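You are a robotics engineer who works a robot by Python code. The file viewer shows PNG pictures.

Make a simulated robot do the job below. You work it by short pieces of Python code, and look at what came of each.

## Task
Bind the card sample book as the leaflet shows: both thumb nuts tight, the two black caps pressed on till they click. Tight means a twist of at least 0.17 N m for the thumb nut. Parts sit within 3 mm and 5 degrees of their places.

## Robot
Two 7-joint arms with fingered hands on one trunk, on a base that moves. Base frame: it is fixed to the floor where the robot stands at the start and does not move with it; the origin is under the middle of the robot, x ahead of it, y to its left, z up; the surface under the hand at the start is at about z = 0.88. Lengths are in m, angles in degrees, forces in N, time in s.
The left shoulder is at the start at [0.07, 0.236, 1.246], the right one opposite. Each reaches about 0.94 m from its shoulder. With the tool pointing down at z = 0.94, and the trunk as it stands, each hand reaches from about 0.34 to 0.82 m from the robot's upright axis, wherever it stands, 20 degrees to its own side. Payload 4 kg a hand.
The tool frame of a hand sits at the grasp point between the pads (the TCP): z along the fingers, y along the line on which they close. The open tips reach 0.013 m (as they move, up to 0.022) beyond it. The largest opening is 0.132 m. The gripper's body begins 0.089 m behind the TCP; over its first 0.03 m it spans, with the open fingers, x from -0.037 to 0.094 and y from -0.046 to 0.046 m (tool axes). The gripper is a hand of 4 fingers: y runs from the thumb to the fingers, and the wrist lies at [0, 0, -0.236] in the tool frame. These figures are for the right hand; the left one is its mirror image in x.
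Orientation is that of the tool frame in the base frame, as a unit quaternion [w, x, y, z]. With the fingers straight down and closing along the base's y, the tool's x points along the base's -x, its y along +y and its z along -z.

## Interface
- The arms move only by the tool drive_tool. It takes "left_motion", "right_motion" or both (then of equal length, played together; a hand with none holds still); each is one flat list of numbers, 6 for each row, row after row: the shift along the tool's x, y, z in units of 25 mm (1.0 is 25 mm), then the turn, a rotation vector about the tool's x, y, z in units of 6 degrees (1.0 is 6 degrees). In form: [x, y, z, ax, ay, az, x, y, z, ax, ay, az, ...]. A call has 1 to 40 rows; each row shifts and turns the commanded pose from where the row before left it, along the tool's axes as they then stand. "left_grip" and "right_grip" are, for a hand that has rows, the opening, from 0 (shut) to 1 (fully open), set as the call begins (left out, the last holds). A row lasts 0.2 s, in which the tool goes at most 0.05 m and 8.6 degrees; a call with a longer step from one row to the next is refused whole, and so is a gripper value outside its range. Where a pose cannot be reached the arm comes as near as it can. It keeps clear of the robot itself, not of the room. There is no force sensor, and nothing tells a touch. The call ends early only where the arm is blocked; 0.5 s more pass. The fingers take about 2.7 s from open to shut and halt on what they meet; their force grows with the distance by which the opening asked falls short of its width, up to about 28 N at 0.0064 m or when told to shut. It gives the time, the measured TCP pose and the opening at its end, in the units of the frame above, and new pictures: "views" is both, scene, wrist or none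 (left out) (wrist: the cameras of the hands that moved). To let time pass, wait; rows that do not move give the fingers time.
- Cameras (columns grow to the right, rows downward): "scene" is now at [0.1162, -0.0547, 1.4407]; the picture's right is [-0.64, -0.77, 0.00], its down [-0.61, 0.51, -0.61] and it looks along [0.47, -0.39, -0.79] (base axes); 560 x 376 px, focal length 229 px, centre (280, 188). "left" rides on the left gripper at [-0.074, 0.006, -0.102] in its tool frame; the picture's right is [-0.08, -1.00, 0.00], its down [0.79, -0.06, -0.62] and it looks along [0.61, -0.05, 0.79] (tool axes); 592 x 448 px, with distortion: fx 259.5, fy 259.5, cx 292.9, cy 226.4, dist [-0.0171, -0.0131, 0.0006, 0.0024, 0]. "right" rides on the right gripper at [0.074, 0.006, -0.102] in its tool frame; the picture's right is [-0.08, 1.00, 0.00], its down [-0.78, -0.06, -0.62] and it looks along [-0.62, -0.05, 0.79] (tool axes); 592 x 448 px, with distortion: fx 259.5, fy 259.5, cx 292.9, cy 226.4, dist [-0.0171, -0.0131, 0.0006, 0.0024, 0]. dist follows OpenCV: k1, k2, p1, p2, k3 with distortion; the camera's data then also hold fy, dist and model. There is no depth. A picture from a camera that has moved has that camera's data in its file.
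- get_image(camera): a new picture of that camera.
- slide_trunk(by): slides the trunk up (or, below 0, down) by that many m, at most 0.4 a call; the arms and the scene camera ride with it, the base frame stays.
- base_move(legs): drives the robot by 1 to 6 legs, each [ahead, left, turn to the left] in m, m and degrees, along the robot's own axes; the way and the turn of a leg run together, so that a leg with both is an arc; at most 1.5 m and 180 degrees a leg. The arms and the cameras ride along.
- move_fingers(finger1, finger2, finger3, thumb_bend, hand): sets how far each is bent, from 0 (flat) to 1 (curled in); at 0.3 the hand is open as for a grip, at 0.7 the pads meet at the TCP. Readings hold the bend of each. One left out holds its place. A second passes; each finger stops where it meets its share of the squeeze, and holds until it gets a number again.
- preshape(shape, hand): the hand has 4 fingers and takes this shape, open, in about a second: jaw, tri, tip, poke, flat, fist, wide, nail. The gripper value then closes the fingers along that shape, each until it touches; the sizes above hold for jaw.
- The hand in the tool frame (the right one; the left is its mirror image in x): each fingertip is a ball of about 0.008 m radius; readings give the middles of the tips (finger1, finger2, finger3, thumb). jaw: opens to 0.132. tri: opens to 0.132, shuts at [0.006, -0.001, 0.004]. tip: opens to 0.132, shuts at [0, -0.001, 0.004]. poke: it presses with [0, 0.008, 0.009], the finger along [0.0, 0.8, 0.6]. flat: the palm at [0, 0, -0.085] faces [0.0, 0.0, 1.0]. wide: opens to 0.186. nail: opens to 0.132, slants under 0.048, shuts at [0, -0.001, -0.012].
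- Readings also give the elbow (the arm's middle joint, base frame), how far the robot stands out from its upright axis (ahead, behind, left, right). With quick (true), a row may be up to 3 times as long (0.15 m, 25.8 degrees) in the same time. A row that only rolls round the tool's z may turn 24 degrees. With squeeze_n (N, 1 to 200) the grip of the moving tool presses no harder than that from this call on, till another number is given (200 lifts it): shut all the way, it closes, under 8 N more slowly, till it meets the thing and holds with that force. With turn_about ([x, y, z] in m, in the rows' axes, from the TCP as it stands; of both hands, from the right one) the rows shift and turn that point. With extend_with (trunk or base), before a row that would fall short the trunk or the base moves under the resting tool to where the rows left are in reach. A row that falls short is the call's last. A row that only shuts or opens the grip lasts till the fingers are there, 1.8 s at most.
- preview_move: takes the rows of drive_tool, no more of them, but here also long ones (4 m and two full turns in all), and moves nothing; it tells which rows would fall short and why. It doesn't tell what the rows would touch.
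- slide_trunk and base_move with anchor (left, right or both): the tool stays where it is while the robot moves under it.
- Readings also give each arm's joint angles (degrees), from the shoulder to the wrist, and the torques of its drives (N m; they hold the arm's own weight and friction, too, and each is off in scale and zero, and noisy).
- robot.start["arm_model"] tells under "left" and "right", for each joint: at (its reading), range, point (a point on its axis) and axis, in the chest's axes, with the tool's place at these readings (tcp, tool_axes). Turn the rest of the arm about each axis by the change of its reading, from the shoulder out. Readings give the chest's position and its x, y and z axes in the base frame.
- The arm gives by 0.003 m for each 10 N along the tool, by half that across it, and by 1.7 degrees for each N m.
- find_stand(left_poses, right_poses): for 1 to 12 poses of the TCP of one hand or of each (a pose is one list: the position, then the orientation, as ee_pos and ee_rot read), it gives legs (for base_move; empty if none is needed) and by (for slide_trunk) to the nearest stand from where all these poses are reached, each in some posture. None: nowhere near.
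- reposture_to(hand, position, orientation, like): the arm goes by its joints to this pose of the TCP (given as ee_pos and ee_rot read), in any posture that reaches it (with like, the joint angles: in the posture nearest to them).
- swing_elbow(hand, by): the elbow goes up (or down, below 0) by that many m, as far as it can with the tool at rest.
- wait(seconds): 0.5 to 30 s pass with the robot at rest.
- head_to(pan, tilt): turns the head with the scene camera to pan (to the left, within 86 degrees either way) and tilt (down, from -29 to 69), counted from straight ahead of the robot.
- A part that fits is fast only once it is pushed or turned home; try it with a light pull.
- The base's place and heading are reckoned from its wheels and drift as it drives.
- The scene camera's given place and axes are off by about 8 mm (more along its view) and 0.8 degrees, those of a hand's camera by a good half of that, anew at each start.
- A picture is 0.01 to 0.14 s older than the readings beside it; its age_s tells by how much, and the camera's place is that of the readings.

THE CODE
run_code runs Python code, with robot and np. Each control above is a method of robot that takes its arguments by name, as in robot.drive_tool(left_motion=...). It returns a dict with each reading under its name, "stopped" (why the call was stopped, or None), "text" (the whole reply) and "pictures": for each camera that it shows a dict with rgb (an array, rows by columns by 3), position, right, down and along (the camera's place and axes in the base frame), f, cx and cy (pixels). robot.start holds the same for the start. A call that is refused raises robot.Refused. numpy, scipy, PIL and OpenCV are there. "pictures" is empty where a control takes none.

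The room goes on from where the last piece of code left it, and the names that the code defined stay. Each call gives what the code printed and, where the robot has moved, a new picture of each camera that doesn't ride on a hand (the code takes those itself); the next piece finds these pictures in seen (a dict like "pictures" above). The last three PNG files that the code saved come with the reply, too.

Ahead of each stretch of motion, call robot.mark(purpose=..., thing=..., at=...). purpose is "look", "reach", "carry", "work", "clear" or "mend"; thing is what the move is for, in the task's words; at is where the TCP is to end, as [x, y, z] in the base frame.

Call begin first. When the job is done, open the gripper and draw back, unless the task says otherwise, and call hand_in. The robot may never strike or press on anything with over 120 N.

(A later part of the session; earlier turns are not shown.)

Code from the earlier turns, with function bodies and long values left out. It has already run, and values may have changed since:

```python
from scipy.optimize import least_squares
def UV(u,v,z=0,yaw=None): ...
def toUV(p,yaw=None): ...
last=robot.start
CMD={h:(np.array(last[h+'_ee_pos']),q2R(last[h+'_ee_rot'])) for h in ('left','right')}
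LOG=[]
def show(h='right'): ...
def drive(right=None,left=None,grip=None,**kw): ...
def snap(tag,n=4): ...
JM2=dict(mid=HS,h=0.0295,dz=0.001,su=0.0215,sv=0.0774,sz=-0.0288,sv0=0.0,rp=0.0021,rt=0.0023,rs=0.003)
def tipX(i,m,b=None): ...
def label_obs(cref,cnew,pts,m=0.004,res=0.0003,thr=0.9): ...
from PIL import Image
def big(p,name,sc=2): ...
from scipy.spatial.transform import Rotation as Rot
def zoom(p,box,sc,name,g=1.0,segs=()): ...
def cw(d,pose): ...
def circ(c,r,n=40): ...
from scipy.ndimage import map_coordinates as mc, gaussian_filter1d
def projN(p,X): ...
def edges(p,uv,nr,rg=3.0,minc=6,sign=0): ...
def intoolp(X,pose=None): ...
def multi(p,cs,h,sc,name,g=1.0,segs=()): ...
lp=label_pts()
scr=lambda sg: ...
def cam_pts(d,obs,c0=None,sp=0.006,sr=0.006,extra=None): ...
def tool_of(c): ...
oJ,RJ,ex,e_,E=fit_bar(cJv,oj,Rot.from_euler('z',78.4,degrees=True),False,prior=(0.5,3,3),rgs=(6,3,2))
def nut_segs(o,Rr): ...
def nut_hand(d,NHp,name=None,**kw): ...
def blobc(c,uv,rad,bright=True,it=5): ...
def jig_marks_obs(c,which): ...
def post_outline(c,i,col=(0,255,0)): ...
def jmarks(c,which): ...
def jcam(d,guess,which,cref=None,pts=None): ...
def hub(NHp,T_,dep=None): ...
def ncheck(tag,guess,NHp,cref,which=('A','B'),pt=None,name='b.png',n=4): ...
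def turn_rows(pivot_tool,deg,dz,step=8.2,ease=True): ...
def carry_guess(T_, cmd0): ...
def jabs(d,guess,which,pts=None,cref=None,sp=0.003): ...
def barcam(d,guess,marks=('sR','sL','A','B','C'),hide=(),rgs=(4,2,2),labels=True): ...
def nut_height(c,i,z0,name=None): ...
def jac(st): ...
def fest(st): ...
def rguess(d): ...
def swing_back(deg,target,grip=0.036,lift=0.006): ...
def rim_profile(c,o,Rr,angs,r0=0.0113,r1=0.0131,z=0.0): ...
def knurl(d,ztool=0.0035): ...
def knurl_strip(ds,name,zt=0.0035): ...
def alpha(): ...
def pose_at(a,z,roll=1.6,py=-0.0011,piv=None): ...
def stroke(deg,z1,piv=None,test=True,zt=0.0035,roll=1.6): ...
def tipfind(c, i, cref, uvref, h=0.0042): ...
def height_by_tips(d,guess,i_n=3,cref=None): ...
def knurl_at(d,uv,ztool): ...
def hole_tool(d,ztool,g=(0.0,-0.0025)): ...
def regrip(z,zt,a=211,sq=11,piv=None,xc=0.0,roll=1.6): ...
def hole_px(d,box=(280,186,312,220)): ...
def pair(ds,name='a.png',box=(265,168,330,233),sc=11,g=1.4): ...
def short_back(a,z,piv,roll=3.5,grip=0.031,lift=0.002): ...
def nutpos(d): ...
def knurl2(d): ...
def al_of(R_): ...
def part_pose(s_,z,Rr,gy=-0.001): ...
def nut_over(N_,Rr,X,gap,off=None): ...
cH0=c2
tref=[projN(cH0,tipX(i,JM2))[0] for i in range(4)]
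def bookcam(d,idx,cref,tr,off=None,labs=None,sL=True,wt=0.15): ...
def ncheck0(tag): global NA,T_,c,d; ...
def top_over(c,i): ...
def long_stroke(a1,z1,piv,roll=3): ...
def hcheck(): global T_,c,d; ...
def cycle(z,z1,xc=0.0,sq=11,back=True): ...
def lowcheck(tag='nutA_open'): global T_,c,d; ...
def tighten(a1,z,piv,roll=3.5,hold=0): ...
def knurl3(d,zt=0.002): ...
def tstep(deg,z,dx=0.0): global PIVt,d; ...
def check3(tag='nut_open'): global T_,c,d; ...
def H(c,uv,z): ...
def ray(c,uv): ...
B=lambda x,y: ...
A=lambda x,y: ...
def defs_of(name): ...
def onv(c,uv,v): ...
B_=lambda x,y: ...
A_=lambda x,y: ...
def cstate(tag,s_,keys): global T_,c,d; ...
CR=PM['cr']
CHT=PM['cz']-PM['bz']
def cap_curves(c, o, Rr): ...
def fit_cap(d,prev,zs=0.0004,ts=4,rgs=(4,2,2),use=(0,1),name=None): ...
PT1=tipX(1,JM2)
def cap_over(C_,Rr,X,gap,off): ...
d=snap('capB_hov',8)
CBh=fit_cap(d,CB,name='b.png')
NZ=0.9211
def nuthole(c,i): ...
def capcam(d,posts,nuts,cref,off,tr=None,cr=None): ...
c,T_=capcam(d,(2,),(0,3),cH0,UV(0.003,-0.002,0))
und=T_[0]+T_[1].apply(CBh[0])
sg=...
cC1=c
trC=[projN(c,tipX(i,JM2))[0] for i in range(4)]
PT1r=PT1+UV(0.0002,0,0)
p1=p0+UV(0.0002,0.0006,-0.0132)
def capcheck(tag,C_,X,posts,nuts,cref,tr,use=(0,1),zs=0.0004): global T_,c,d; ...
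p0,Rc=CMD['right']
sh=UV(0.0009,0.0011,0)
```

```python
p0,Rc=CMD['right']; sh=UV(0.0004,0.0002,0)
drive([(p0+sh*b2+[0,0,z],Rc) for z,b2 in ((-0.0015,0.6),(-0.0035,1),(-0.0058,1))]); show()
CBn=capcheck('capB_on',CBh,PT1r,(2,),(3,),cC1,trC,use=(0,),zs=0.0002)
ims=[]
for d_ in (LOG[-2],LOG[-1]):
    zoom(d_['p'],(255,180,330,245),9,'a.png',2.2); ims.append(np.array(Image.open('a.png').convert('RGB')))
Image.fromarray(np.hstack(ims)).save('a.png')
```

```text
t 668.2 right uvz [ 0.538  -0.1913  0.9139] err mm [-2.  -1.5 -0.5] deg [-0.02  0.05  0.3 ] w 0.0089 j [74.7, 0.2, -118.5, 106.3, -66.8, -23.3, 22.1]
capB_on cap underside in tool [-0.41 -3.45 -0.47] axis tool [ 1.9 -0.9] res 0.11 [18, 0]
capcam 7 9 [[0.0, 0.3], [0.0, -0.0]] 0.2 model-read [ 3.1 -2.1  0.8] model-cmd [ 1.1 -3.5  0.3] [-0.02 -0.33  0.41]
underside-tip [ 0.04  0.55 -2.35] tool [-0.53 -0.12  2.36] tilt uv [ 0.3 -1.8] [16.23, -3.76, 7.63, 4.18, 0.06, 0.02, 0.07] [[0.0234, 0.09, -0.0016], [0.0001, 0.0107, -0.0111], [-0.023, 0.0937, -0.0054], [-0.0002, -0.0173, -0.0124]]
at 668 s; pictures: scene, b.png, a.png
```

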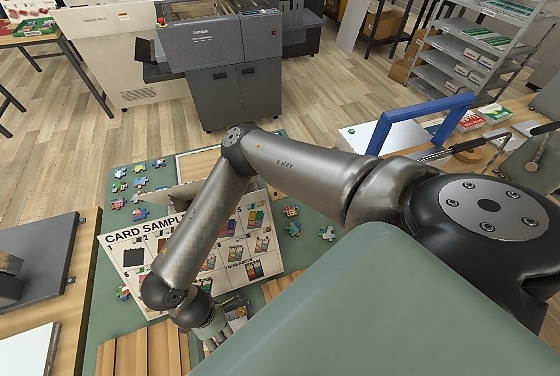

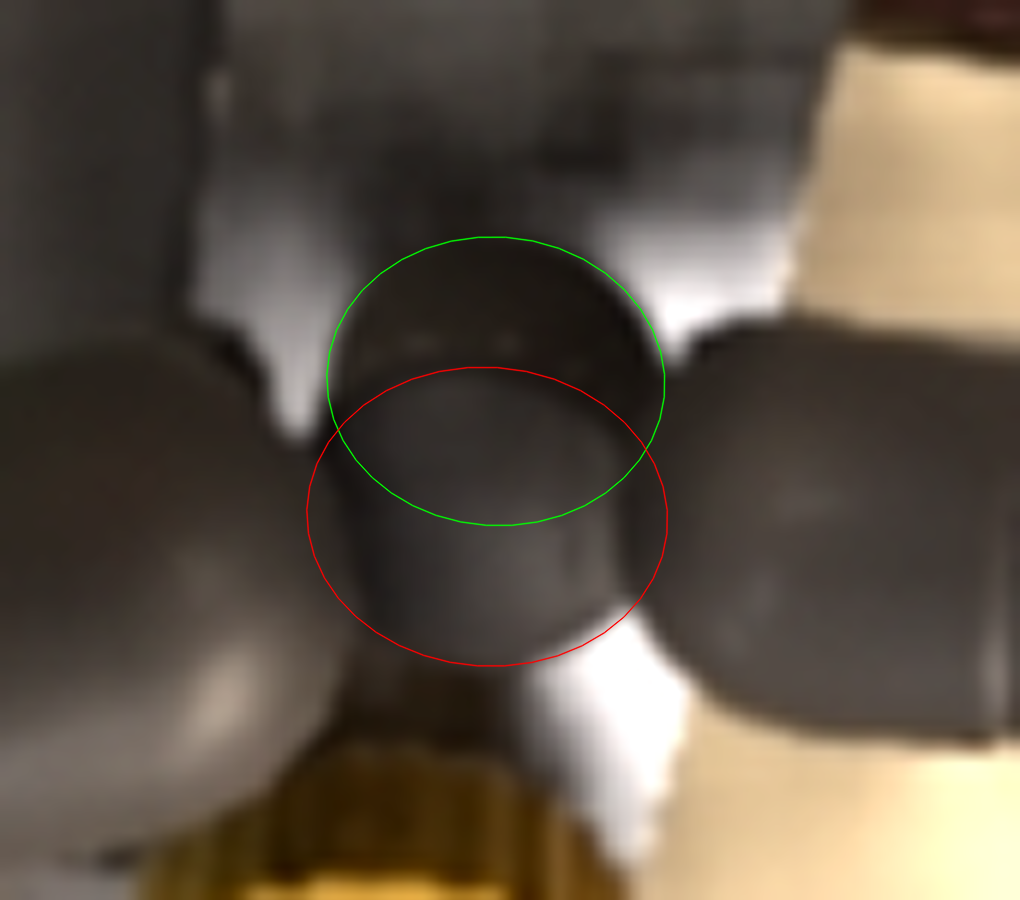

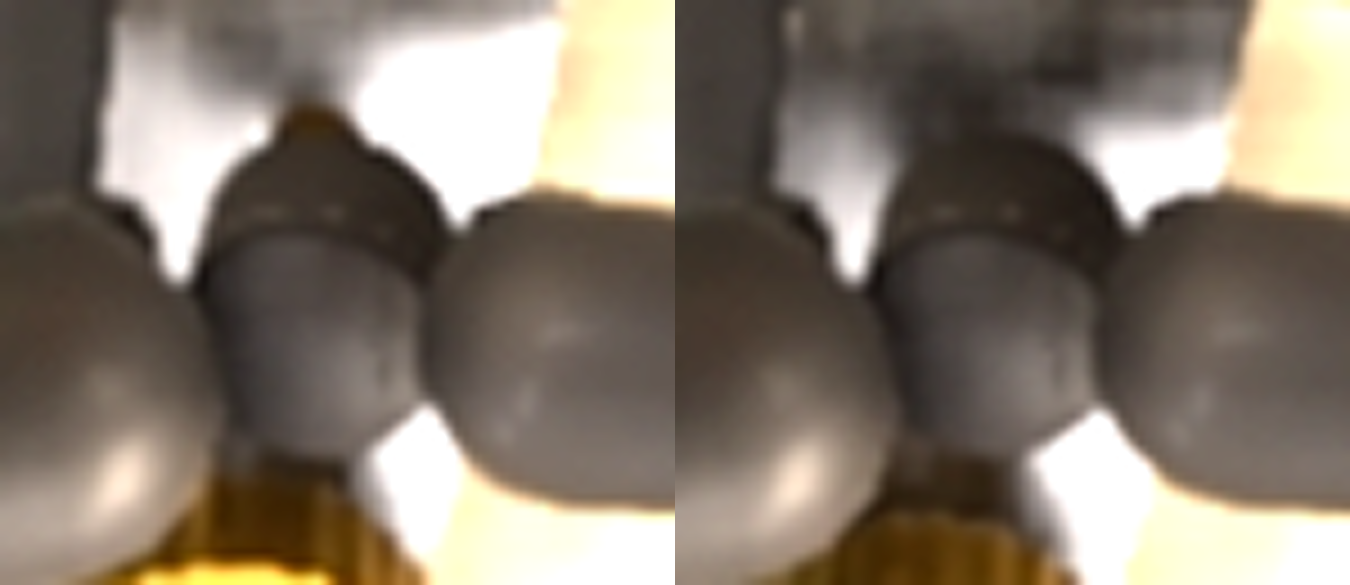

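```python
p0,Rc=CMD['right']; sh=UV(0.0,-0.0002,0)
drive([(p0+sh*b2+[0,0,z],Rc) for z,b2 in ((-0.0015,0.6),(-0.0033,1),(-0.005,1))]); show()
CBn=capcheck('capB_on2',CBh,PT1r,(2,),(3,),cC1,trC,use=(0,),zs=0.0002)
def two(ds,box=(255,180,330,245),sc=9,g=2.2):
    ims=[]
    for d_ in ds:
        zoom(d_['p'],box,sc,'a.png',g); ims.append(np.array(Image.open('a.png').convert('RGB')))
    Image.fromarray(np.hstack(ims)).save('a.png')
two(LOG[-2:]); print('TCP model z %.4f'%T_[0][2])
```

```text
t 669.0 right uvz [ 0.5373 -0.1919  0.9104] err mm [-2.7 -1.8  1. ] deg [ 0.08 -0.01  0.46] w 0.0095 j [74.3, 0.3, -118.8, 105.9, -66.3, -23.6, 21.5]
capB_on2 cap underside in tool [-0.75 -3.57 -0.49] axis tool [-0.8 -2.7] res 0.11 [13, 0]
capcam 4 6 [[0.0, 0.4], [0.1, -0.1]] 0.36 model-read [ 3.8 -1.9  0.5] model-cmd [ 1.1 -3.7  1.5] [ 0.04 -0.54  0.49]
underside-tip [ 0.05  0.53 -6.11] tool [-0.51 -0.04  6.11] tilt uv [1.2 1.2] [15.88, -3.48, 7.02, 3.6, 0.04, 0.04, 0.06] [[0.0234, 0.09, -0.0016], [-0.0004, 0.01, -0.0123], [-0.023, 0.0937, -0.0054], [-0.0002, -0.0169, -0.0129]]
TCP model z 0.9109
at 669 s; pictures: scene, b.png, a.png
```

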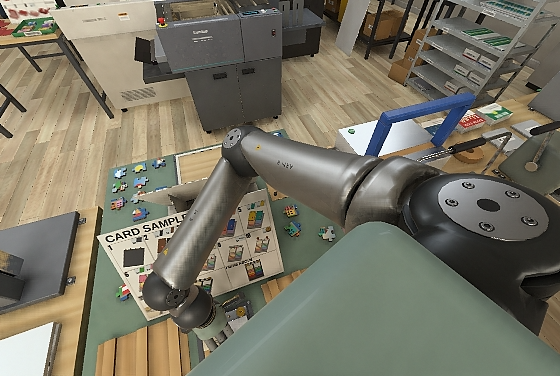

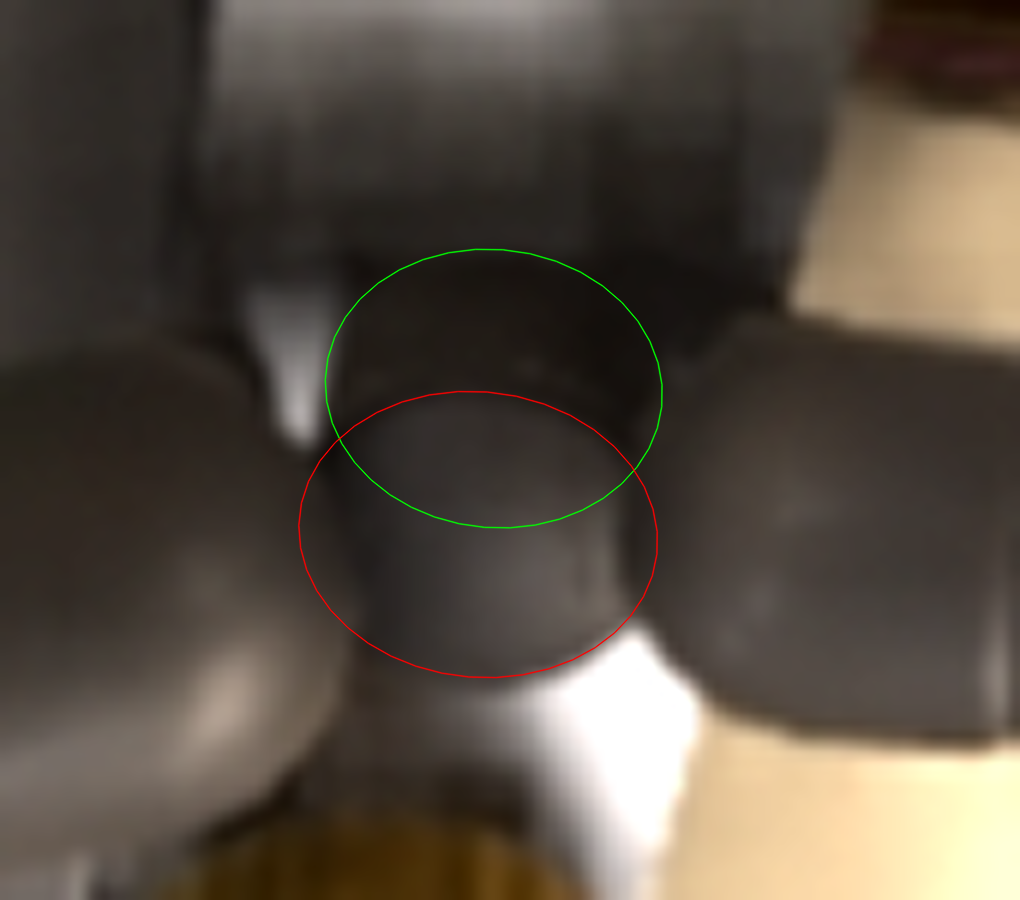

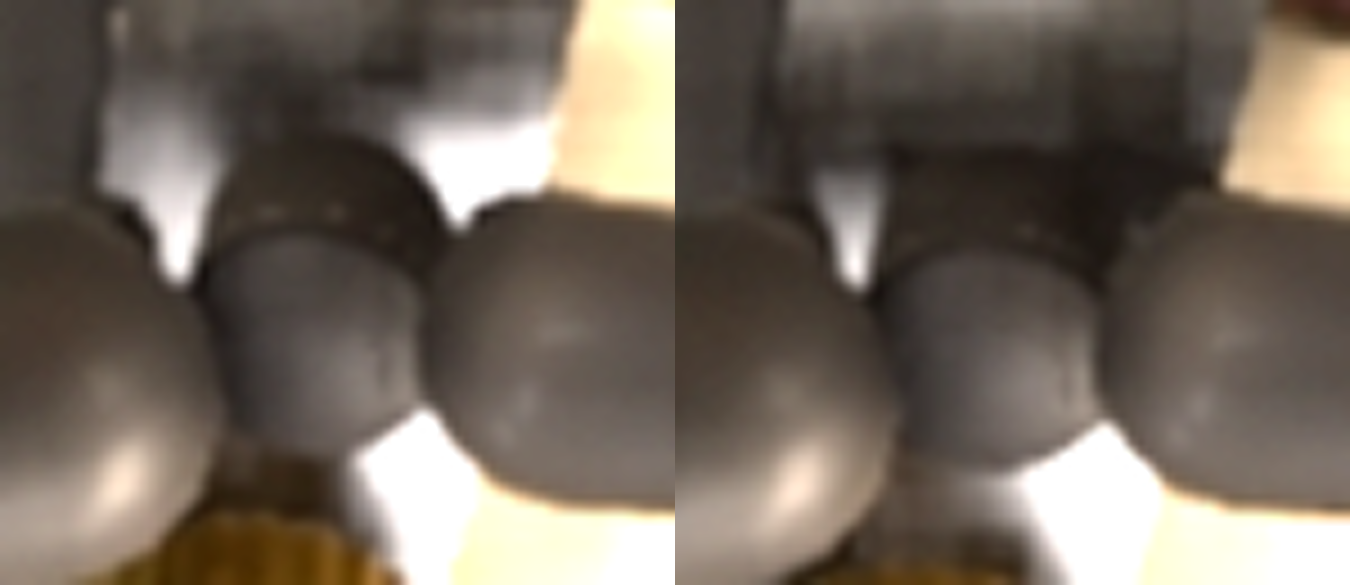

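```python
p0,Rc=CMD['right']; print(toUV(p0))
robot.mark(purpose='work',thing='black cap',at=[float(x_) for x_ in p0+[0,0,0.005]])
pu=p0+Rc.apply([0.0003,-0.0016,0]); 
drive([(p0+[0,0,0.001],Rc),(p0+[0,0,0.002],Rc),(p0+[0,0,0.007],Rc),((p0+pu)/2+[0,0,0.013],Rc),(pu+[0,0,0.017],Rc)],None,0.020/0.132); show()
def capheight(tag,i,cref,tr,posts,nuts,name='b.png'):
    global d,c,T_
    d=snap(tag,8); c,T_=capcam(d,posts,nuts,cref,UV(0.003,-0.002,0.0003),tr,cref); X=tipX(i,JM2)+UV(0.0002,0,0); o=np.r_[X[:2],0.9113]; I=Rot.identity()
    for rg in (4,2,2):
        dc=c['position']-o; a0=np.arctan2(dc[1],dc[0]); P=[];N=[];K=[]
        for lo,hi,n,z,k in [(-80,80,22,0,0),(120,240,14,CHT,1),(-50,50,12,CHT,2)]:
            a=a0+np.radians(np.linspace(lo,hi,n)); nn=np.c_[np.cos(a),np.sin(a),0*a]; P.append(CR*nn+[0,0,z]);N.append(nn);K+=[k]*n
        P=np.vstack(P);N=np.vstack(N);K=np.array(K); uv=projN(c,o+P); t_=projN(c,o+P+1e-4*np.cross([0,0,1],N))-uv; nr=np.c_[t_[:,1],-t_[:,0]]; nr/=np.linalg.norm(nr,axis=1)[:,None]
        nr*=np.sign(((projN(c,o+P+1e-4*N)-uv)*nr).sum(1))[:,None]
        E,ok=edges(c,uv,nr,rg,minc=3,sign=1); h_=K==2; E[h_],ok[h_]=edges(c,uv[h_],nr[h_],rg,minc=2,sign=-1)
        so=least_squares(lambda x:((projN(c,o+[0,0,x[0]]+P+T_[1].apply([0,x[1],0]))-E)*nr).sum(1)[ok],np.zeros(2),x_scale=1e-3,loss='soft_l1',f_scale=0.3); o=o+[0,0,so.x[0]]
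    dz=[np.median(((E-projN(c,o+P))*nr).sum(1)[ok&(K==k)]).round(2) if (ok&(K==k)).any() else None for k in range(3)]
    print('cap underside over bar %.2f'%((o[2]-oJ[2])*1000),'side %.2f'%(so.x[1]*1000),dz,[int(ok[K==k].sum()) for k in range(3)],'top in tool',(intoolp(o+[0,0,CHT],T_)*1000).round(1),'TCP z %.4f'%T_[0][2],last['right_joint torques'],last['right_fingertips'])
    g_=projN(c,o+[0,0,0.005])[0]; zoom(c,(int(g_[0])-42,int(g_[1])-36,int(g_[0])+42,int(g_[1])+36),12,name,1.7,[(circ(o+[0,0,z],CR),col) for z,col in ((0,(0,255,0)),(CHT,(255,0,0)))])
    return o
o=capheight('capB_rel',1,cC1,trC,(2,),(3,))
```

```text
[ 0.5401 -0.19    0.9094]
t 670.4 right uvz [ 0.5389 -0.1926  0.9264] err mm [-2.8 -2.6 -0. ] deg [ 0.08 -0.01  0.3 ] w 0.0196 j [75.9, 0.8, -117.3, 108.1, -68.1, -22.5, 23.2]
capcam 19 21 [[0.0, 0.1], [0.2, 0.3]] 5.42 model-read [ 4.2 -1.2  0.1] model-cmd [ 1.4 -3.8  0.1] [1.28 0.37 0.63]
cap underside over bar 3.55 side 0.35 [np.float64(0.01), np.float64(-0.09), np.float64(0.13)] [22, 14, 11] top in tool [-0.6 -1.5  3.7] TCP z 0.9265 [16.32, -3.73, 7.69, 3.95, 0.01, 0.14, 0.08] [[0.0232, 0.0928, -0.0038], [0.0005, 0.0173, -0.0121], [-0.023, 0.0977, -0.0081], [0.0001, -0.0203, -0.0114]]
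at 670 s; pictures: scene, b.png
```

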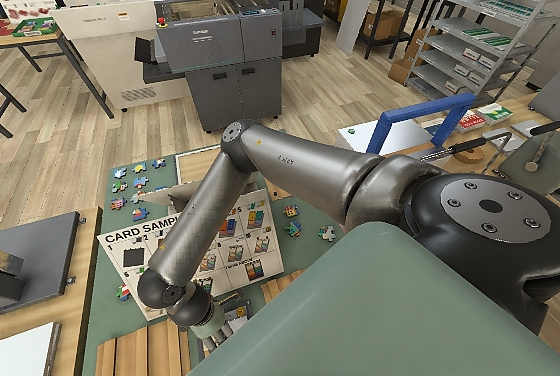

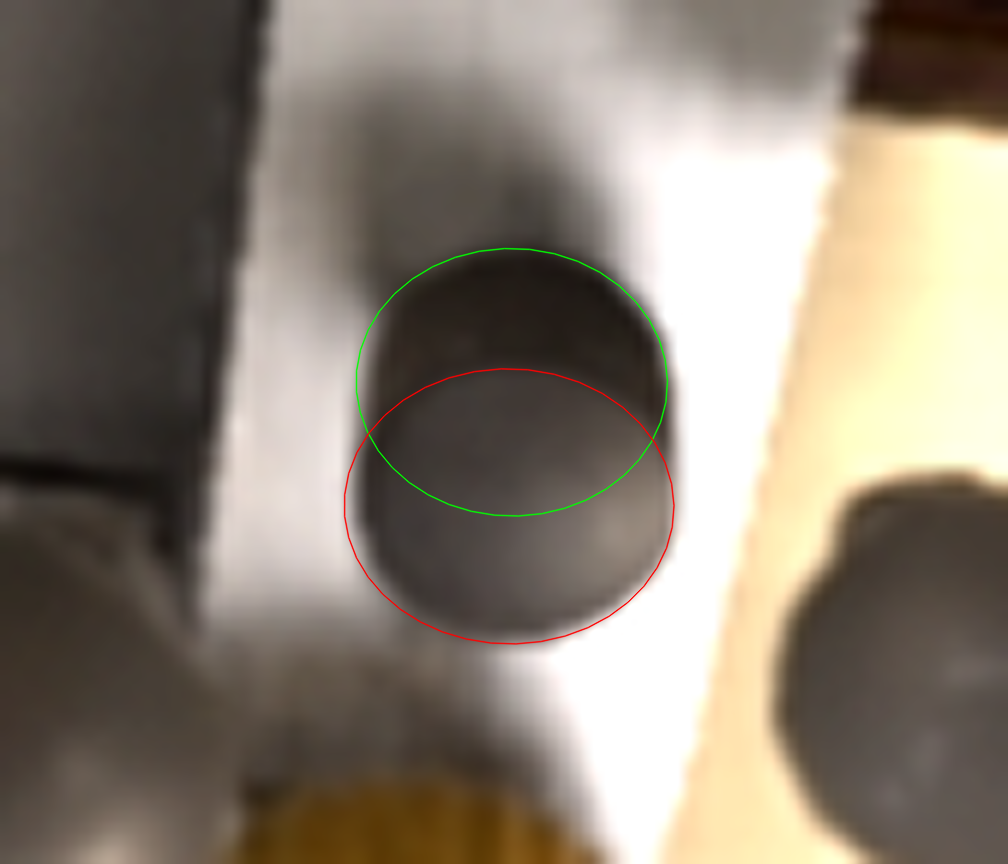

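```python
drive([CMD['right']],None,0.0,squeeze_n=20); show(); print(last['right_fingertips'],last['right_bend'],last['right_joint torques'])
d=snap('capB_shut',6); zoom(d['p'],(240,165,350,255),10,'b.png',1.7); tq0=np.array(last['right_joint torques'])
```

```text
t 671.9 right uvz [ 0.5387 -0.1925  0.9262] err mm [-3.  -2.5 -0.2] deg [ 0.08 -0.01  0.46] w 0.0001 j [75.9, 0.7, -117.4, 108.0, -68.1, -22.5, 23.2]
[[0.0224, 0.0984, -0.0078], [0.0008, 0.0052, -0.0097], [-0.0225, 0.1012, -0.0116], [0.0004, -0.0093, -0.0122]] [0.05, 0.75, 0.02, 0.87] [16.93, -3.19, 7.85, 4.17, 0.0, 0.14, 0.1]
at 672 s; pictures: scene, b.png
```

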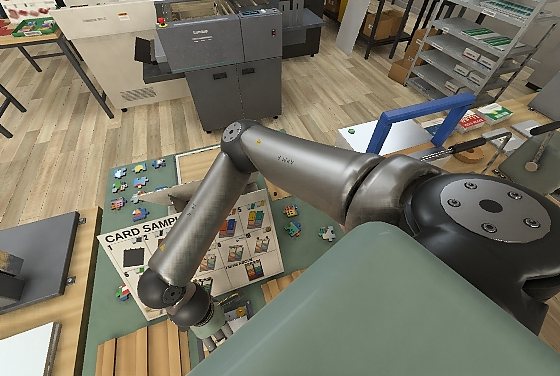

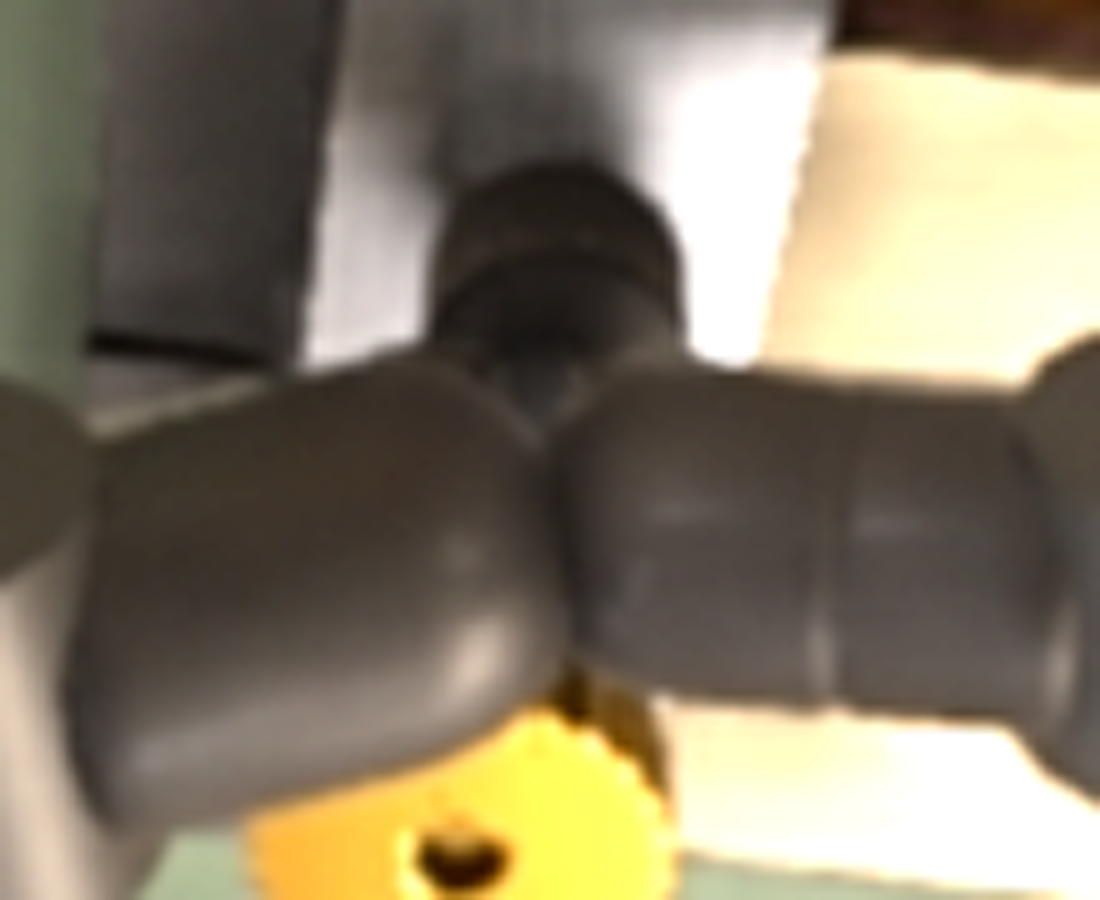

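```python
def force(st,tq):
    Jv,Jw=jac(st); dt=np.array(st['right_joint torques'])-tq; w=1/np.array([1.0,0.7,0.5,0.5,0.15,0.15])
    return toUV(np.linalg.lstsq(Jv[:6]*w[:,None],dt[:6]*w,rcond=None)[0]).round(1)
p0,Rc=CMD['right']; pP=p0.copy(); sh=UV(0.0002,0.0006,0)
drive([(p0+sh*b+[0,0,z],Rc) for z,b in ((-0.003,0.6),(-0.006,1),(-0.0085,1),(-0.011,1),(-0.013,1))]); show(); print('force',force(last,tq0),last['right_fingertips'])
d=snap('capB_press',8); c,T_=capcam(d,(2,),(3,),cC1,UV(0.003,-0.002,0.0003),trC,cC1); print('TCP z %.4f'%T_[0][2])
zoom(c,(240,165,350,255),10,'b.png',2.2,[(circ(np.r_[PT1r[:2],oJ[2]+z],CR),col) for z,col in ((0,(0,255,0)),(0.0035,(255,0,0)))])
```

```text
t 673.4 right uvz [ 0.5401 -0.1906  0.9173] err mm [-1.8 -1.2  3.9] deg [0.23 0.02 0.46] w 0.0001 j [74.9, 0.7, -118.0, 106.6, -67.1, -23.0, 21.8]
force [ -0.8   0.4 -13.6] [[0.0233, 0.0769, 0.0032], [-0.0002, 0.003, -0.0124], [-0.0231, 0.078, 0.0029], [-0.0008, -0.0077, -0.0135]]
capcam 7 9 [[0.5, 0.1], [-0.1, 0.0]] 5.51 model-read [ 3.5 -2.4  0.8] model-cmd [ 1.8 -3.6  4.6] [ 0.11 -0.33  0.43]
TCP z 0.9181
at 673 s; pictures: scene, b.png
```

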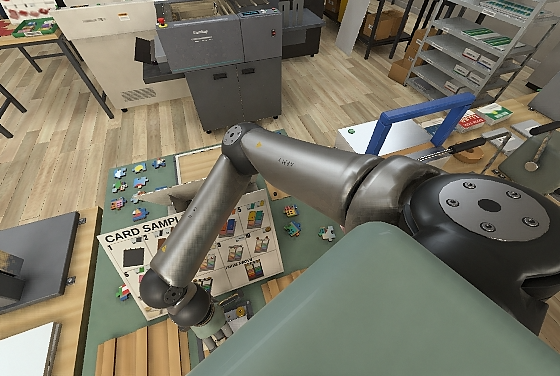

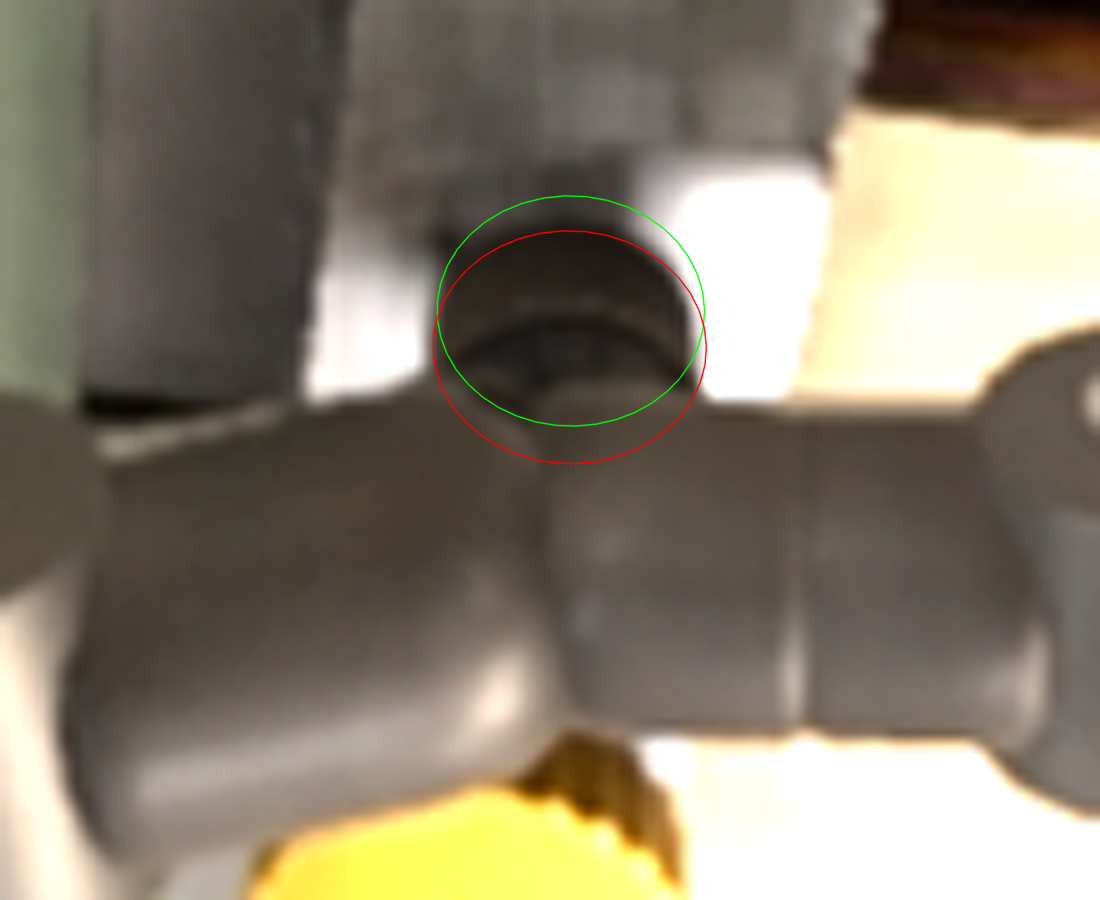

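```python
p0,Rc=CMD['right']
drive([(p0+[0,0,z],Rc) for z in (-0.002,-0.004)]); show(); print('force',force(last,tq0),last['right_fingertips'])
def presslook(tag,X,posts,nuts,cref,tr):
    global d,c,T_
    d=snap(tag,8); c,T_=capcam(d,posts,nuts,cref,UV(0.003,-0.002,0.0003),tr,cref); print('TCP z %.4f'%T_[0][2])
    zoom(c,(240,165,350,255),10,'b.png',2.2,[(circ(np.r_[X[:2],oJ[2]+z],CR),col) for z,col in ((0,(0,255,0)),(0.0035,(255,0,0)))])
presslook('capB_press2',PT1r,(2,),(3,),cC1,trC)
```

```text
t 674.1 right uvz [ 0.5397 -0.1906  0.9166] err mm [-2.2 -1.3  7.2] deg [0.1  0.24 0.46] w 0.0001 j [74.8, 0.7, -118.0, 106.2, -66.9, -22.9, 21.2]
force [  0.5   3.3 -23.7] [[0.0225, 0.0779, 0.0026], [-0.0001, 0.0042, -0.0126], [-0.0237, 0.0781, 0.0039], [-0.0008, -0.0077, -0.0151]]
capcam 6 8 [[0.3, 0.2], [-0.1, -0.1]] 0.13 model-read [ 3.9 -2.2  0.2] model-cmd [ 1.7 -3.5  7.3] [ 0.05 -0.27  0.52]
TCP z 0.9168
at 674 s; pictures: scene, b.png
```

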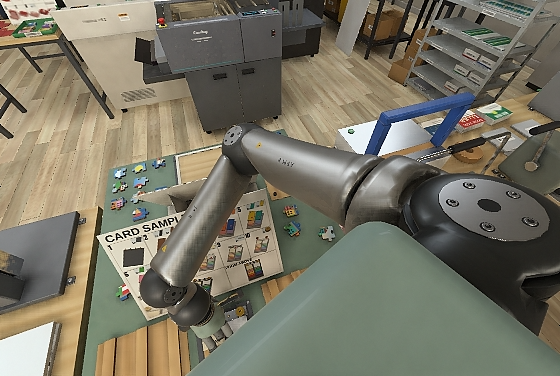

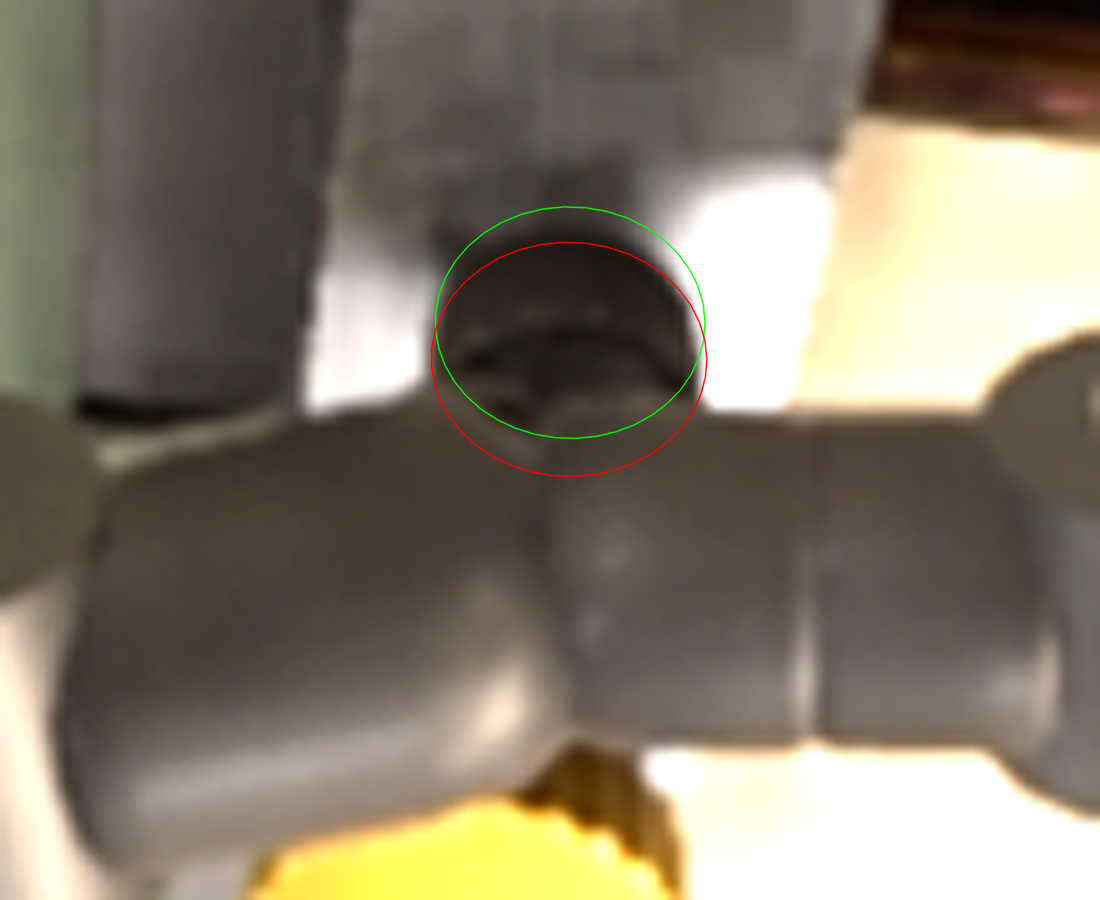

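```python
ds_=[x_ for x_ in LOG if x_['tag'] in('slip','slip2')]
zoom(ds_[0]['p'],(0,205,110,330),9,'a.png',1.3)
dt_=[x_ for x_ in LOG if x_['tag']=='capB_hov'][0]; zoom(dt_['p'],(5,155,95,285),8,'b.png',1.3)
dt_=[x_ for x_ in LOG if x_['tag']=='nutA_hov'][0]; zoom(dt_['p'],(0,185,150,305),8,'c.png',1.2)
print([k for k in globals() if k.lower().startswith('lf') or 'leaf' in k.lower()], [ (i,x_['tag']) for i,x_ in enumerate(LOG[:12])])
```

```text
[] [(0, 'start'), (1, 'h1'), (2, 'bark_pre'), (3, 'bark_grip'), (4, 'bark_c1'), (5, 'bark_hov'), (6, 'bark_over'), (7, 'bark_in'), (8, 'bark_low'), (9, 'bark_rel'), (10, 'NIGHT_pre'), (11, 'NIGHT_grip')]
at 674 s; pictures: a.png, b.png, c.png
```

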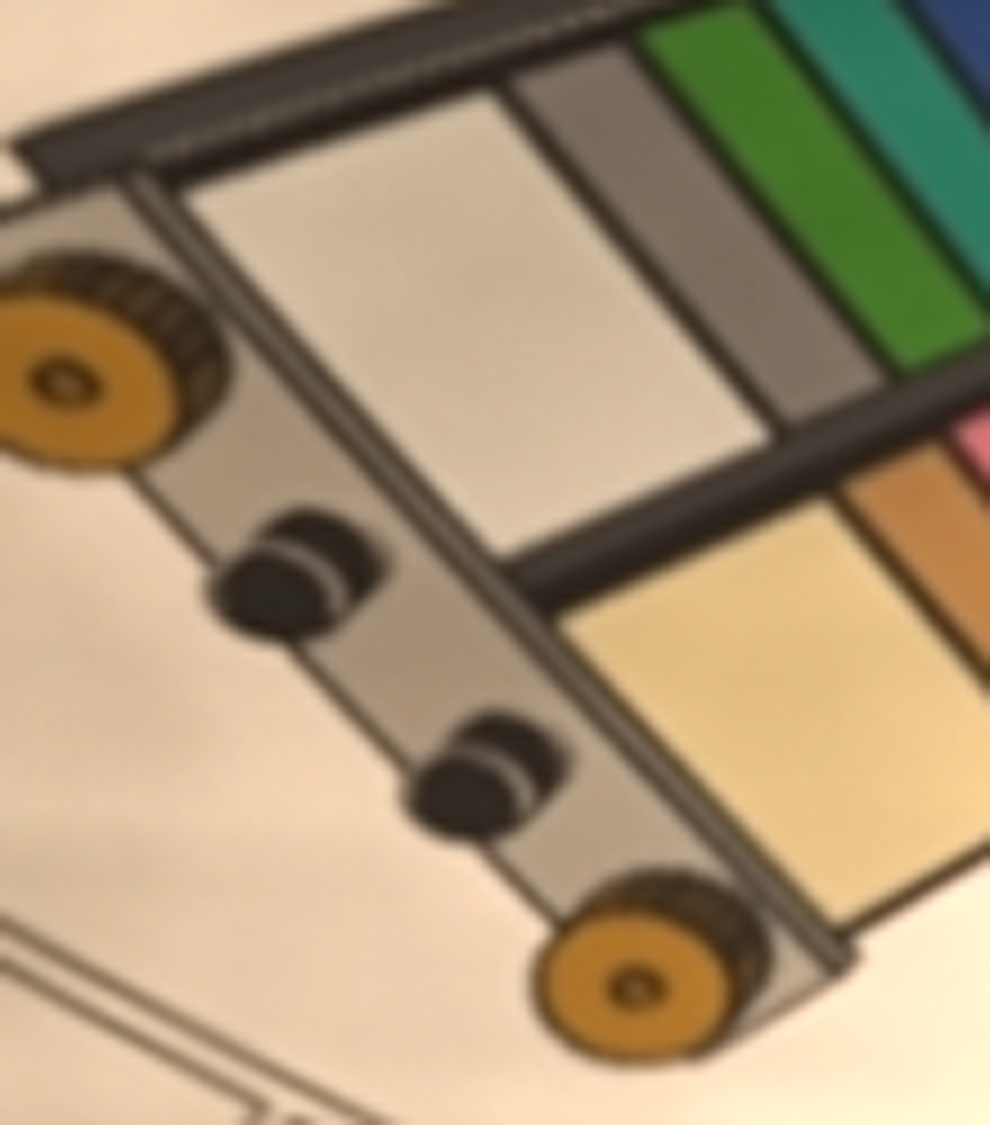

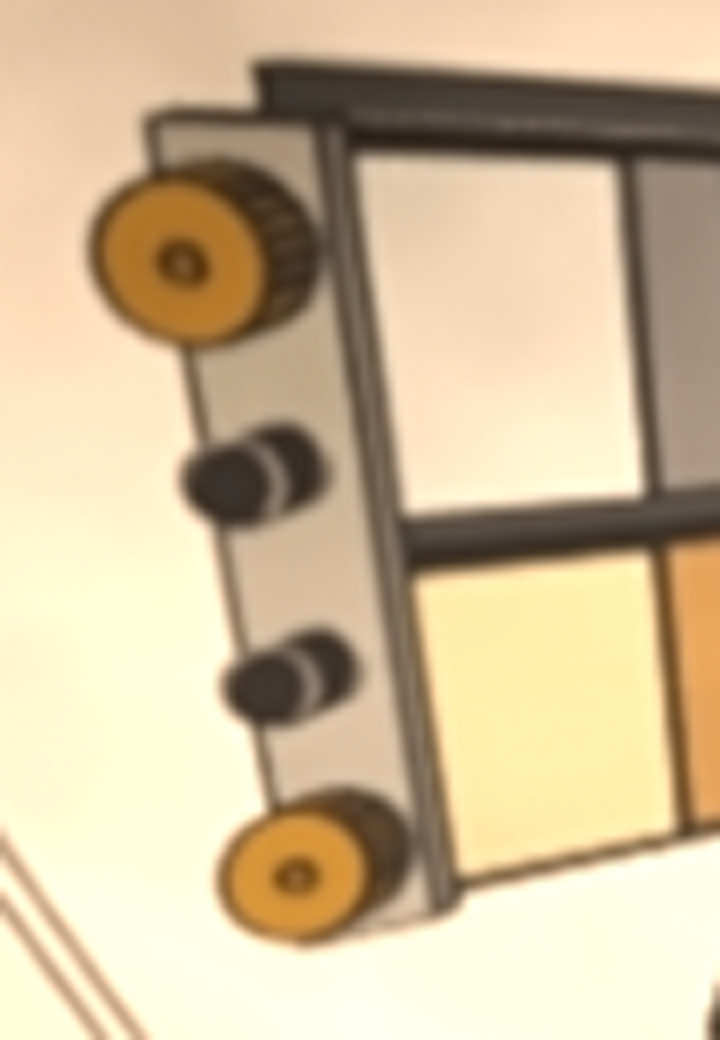

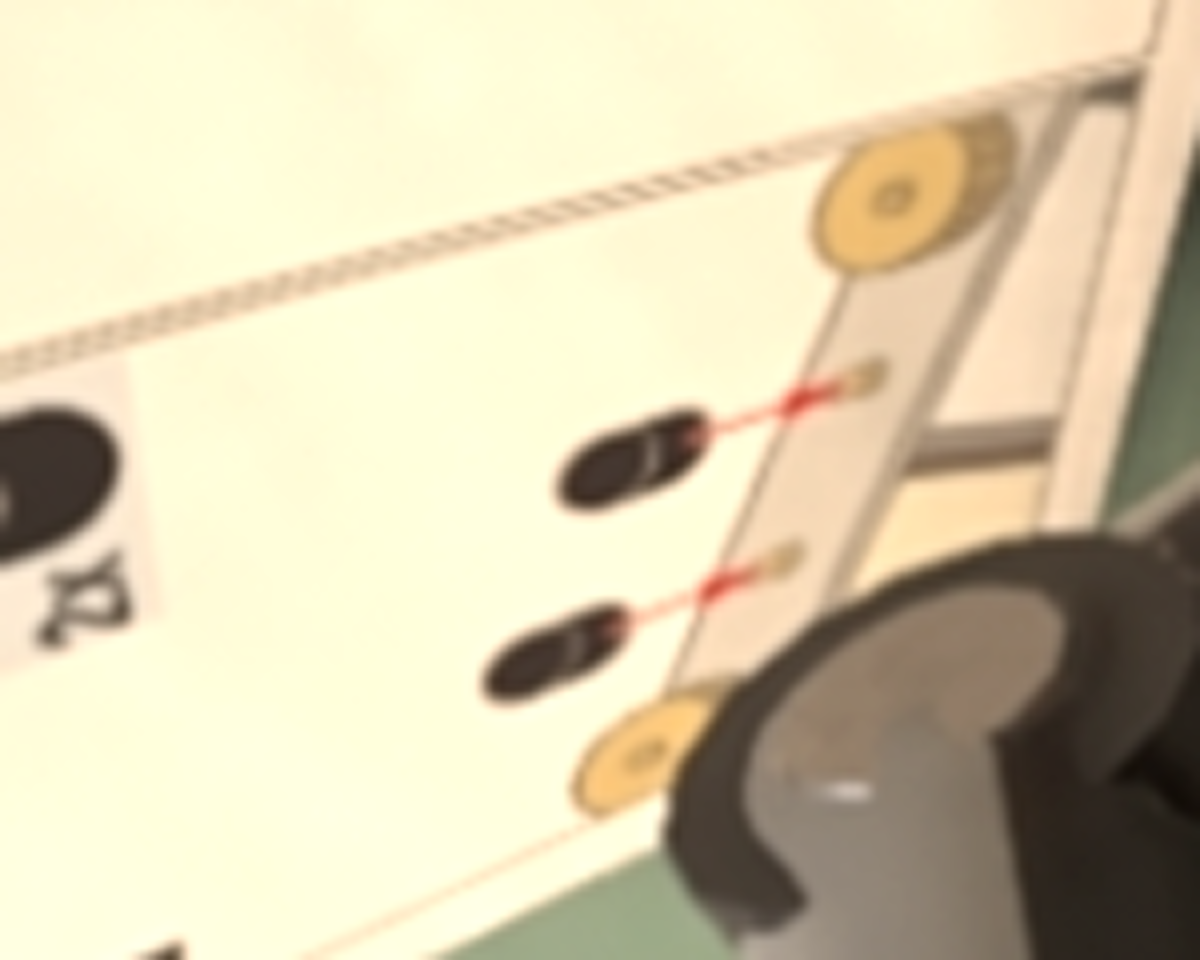

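```python
def rectify(d,cen,lean=30,w=0.10,h=0.075,res=0.0001):
    c=cw(d,(np.array(d['st']['right_ee_pos'])+UV(0.003,-0.002,0),d['cmd'][1]))
    up_=UV(np.sin(np.radians(lean)),0,np.cos(np.radians(lean))); rt=UV(0,-1,0); nrm=np.cross(rt,up_); O=UV(0.618,-0.2,0.88)
    r_=ray(c,np.array(cen,float)); X=c['position']+r_*((O-c['position'])@nrm)/(r_@nrm)
    xs=np.arange(-w/2,w/2,res); ys=np.arange(h/2,-h/2,-res); xx,yy=np.meshgrid(xs,ys)
    uv=projN(c,X+xx.ravel()[:,None]*rt+yy.ravel()[:,None]*up_); im=np.asarray(c['rgb'],float)
    v=np.stack([mc(im[...,k],[uv[:,1],uv[:,0]],order=3,mode='nearest') for k in range(3)],-1).reshape(len(ys),len(xs),3)
    print(toUV(X).round(3)); return np.clip(v*1.2,0,255).astype(np.uint8)
dh=[x_ for x_ in LOG if x_['tag']=='capB_hov'][0]
R1=rectify(dh,(37,226),w=0.07,h=0.035,res=0.00005); R2=rectify(ds_[0],(45,278),w=0.07,h=0.035,res=0.00005)
Image.fromarray(R1).save('a.png'); Image.fromarray(R2).save('b.png'); big(LOG[-1]['p'],'c.png',2)
```

```text
[ 0.659 -0.177  0.951]
[ 0.659 -0.178  0.951]
at 674 s; pictures: a.png, b.png, c.png
```

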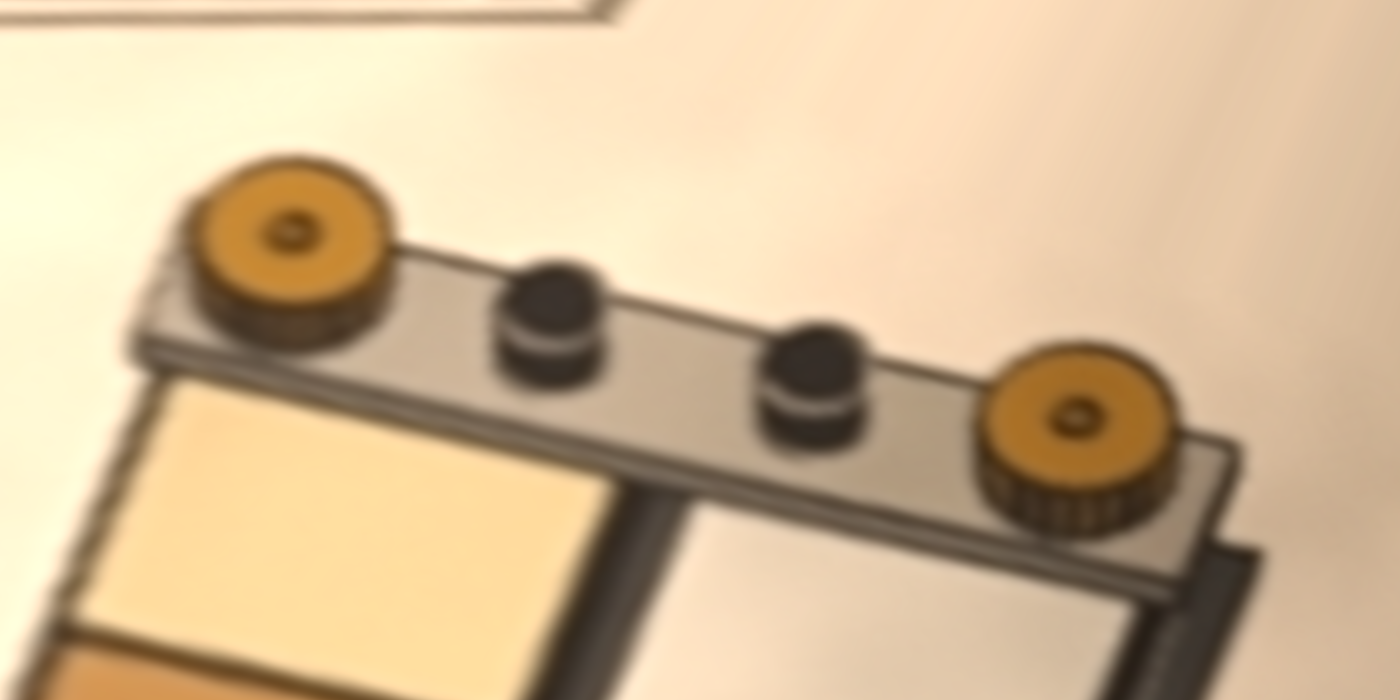

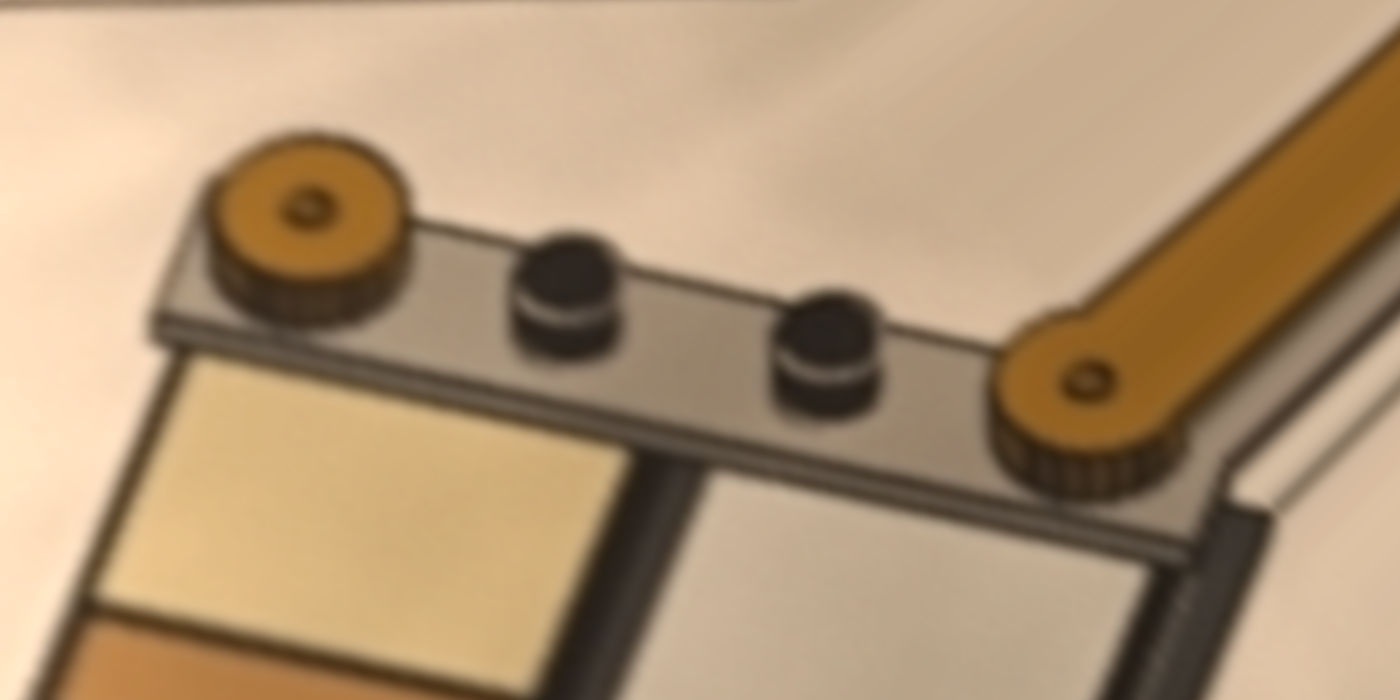

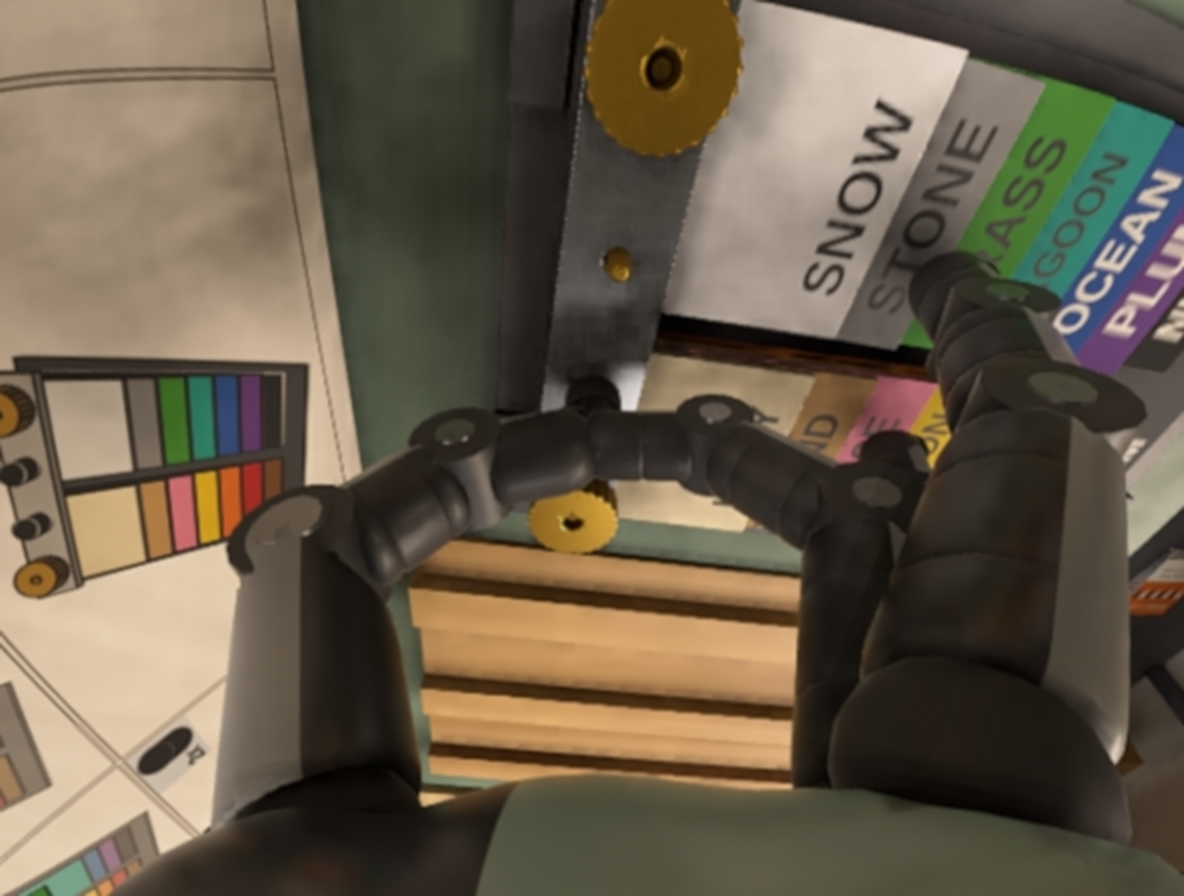

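```python
p0,Rc=CMD['right']; sh=UV(0,-0.0005,0)
drive([(p0+sh+[0,0,z],Rc) for z in (-0.002,-0.004)]); show(); print('force',force(last,tq0),last['right_fingertips'])
presslook('capB_press3',PT1r,(2,),(3,),cC1,trC)
```

```text
t 674.8 right uvz [ 0.5405 -0.1917  0.9148] err mm [-1.4 -1.8  9.4] deg [0.2  0.18 0.46] w 0.0016 j [74.6, 0.8, -118.1, 106.1, -66.6, -23.1, 21.0]
force [  0.4   3.  -31.5] [[0.0225, 0.0779, 0.0026], [-0.0001, 0.004, -0.0151], [-0.0237, 0.0781, 0.0039], [0.0004, -0.0077, -0.0161]]
capcam 6 8 [[0.4, 0.3], [-0.1, -0.1]] 0.19 model-read [ 2.8 -1.2  0.8] model-cmd [ 1.4 -3.  10.2] [ 0.11 -0.32  0.57]
TCP z 0.9156
at 675 s; pictures: scene, b.png
```

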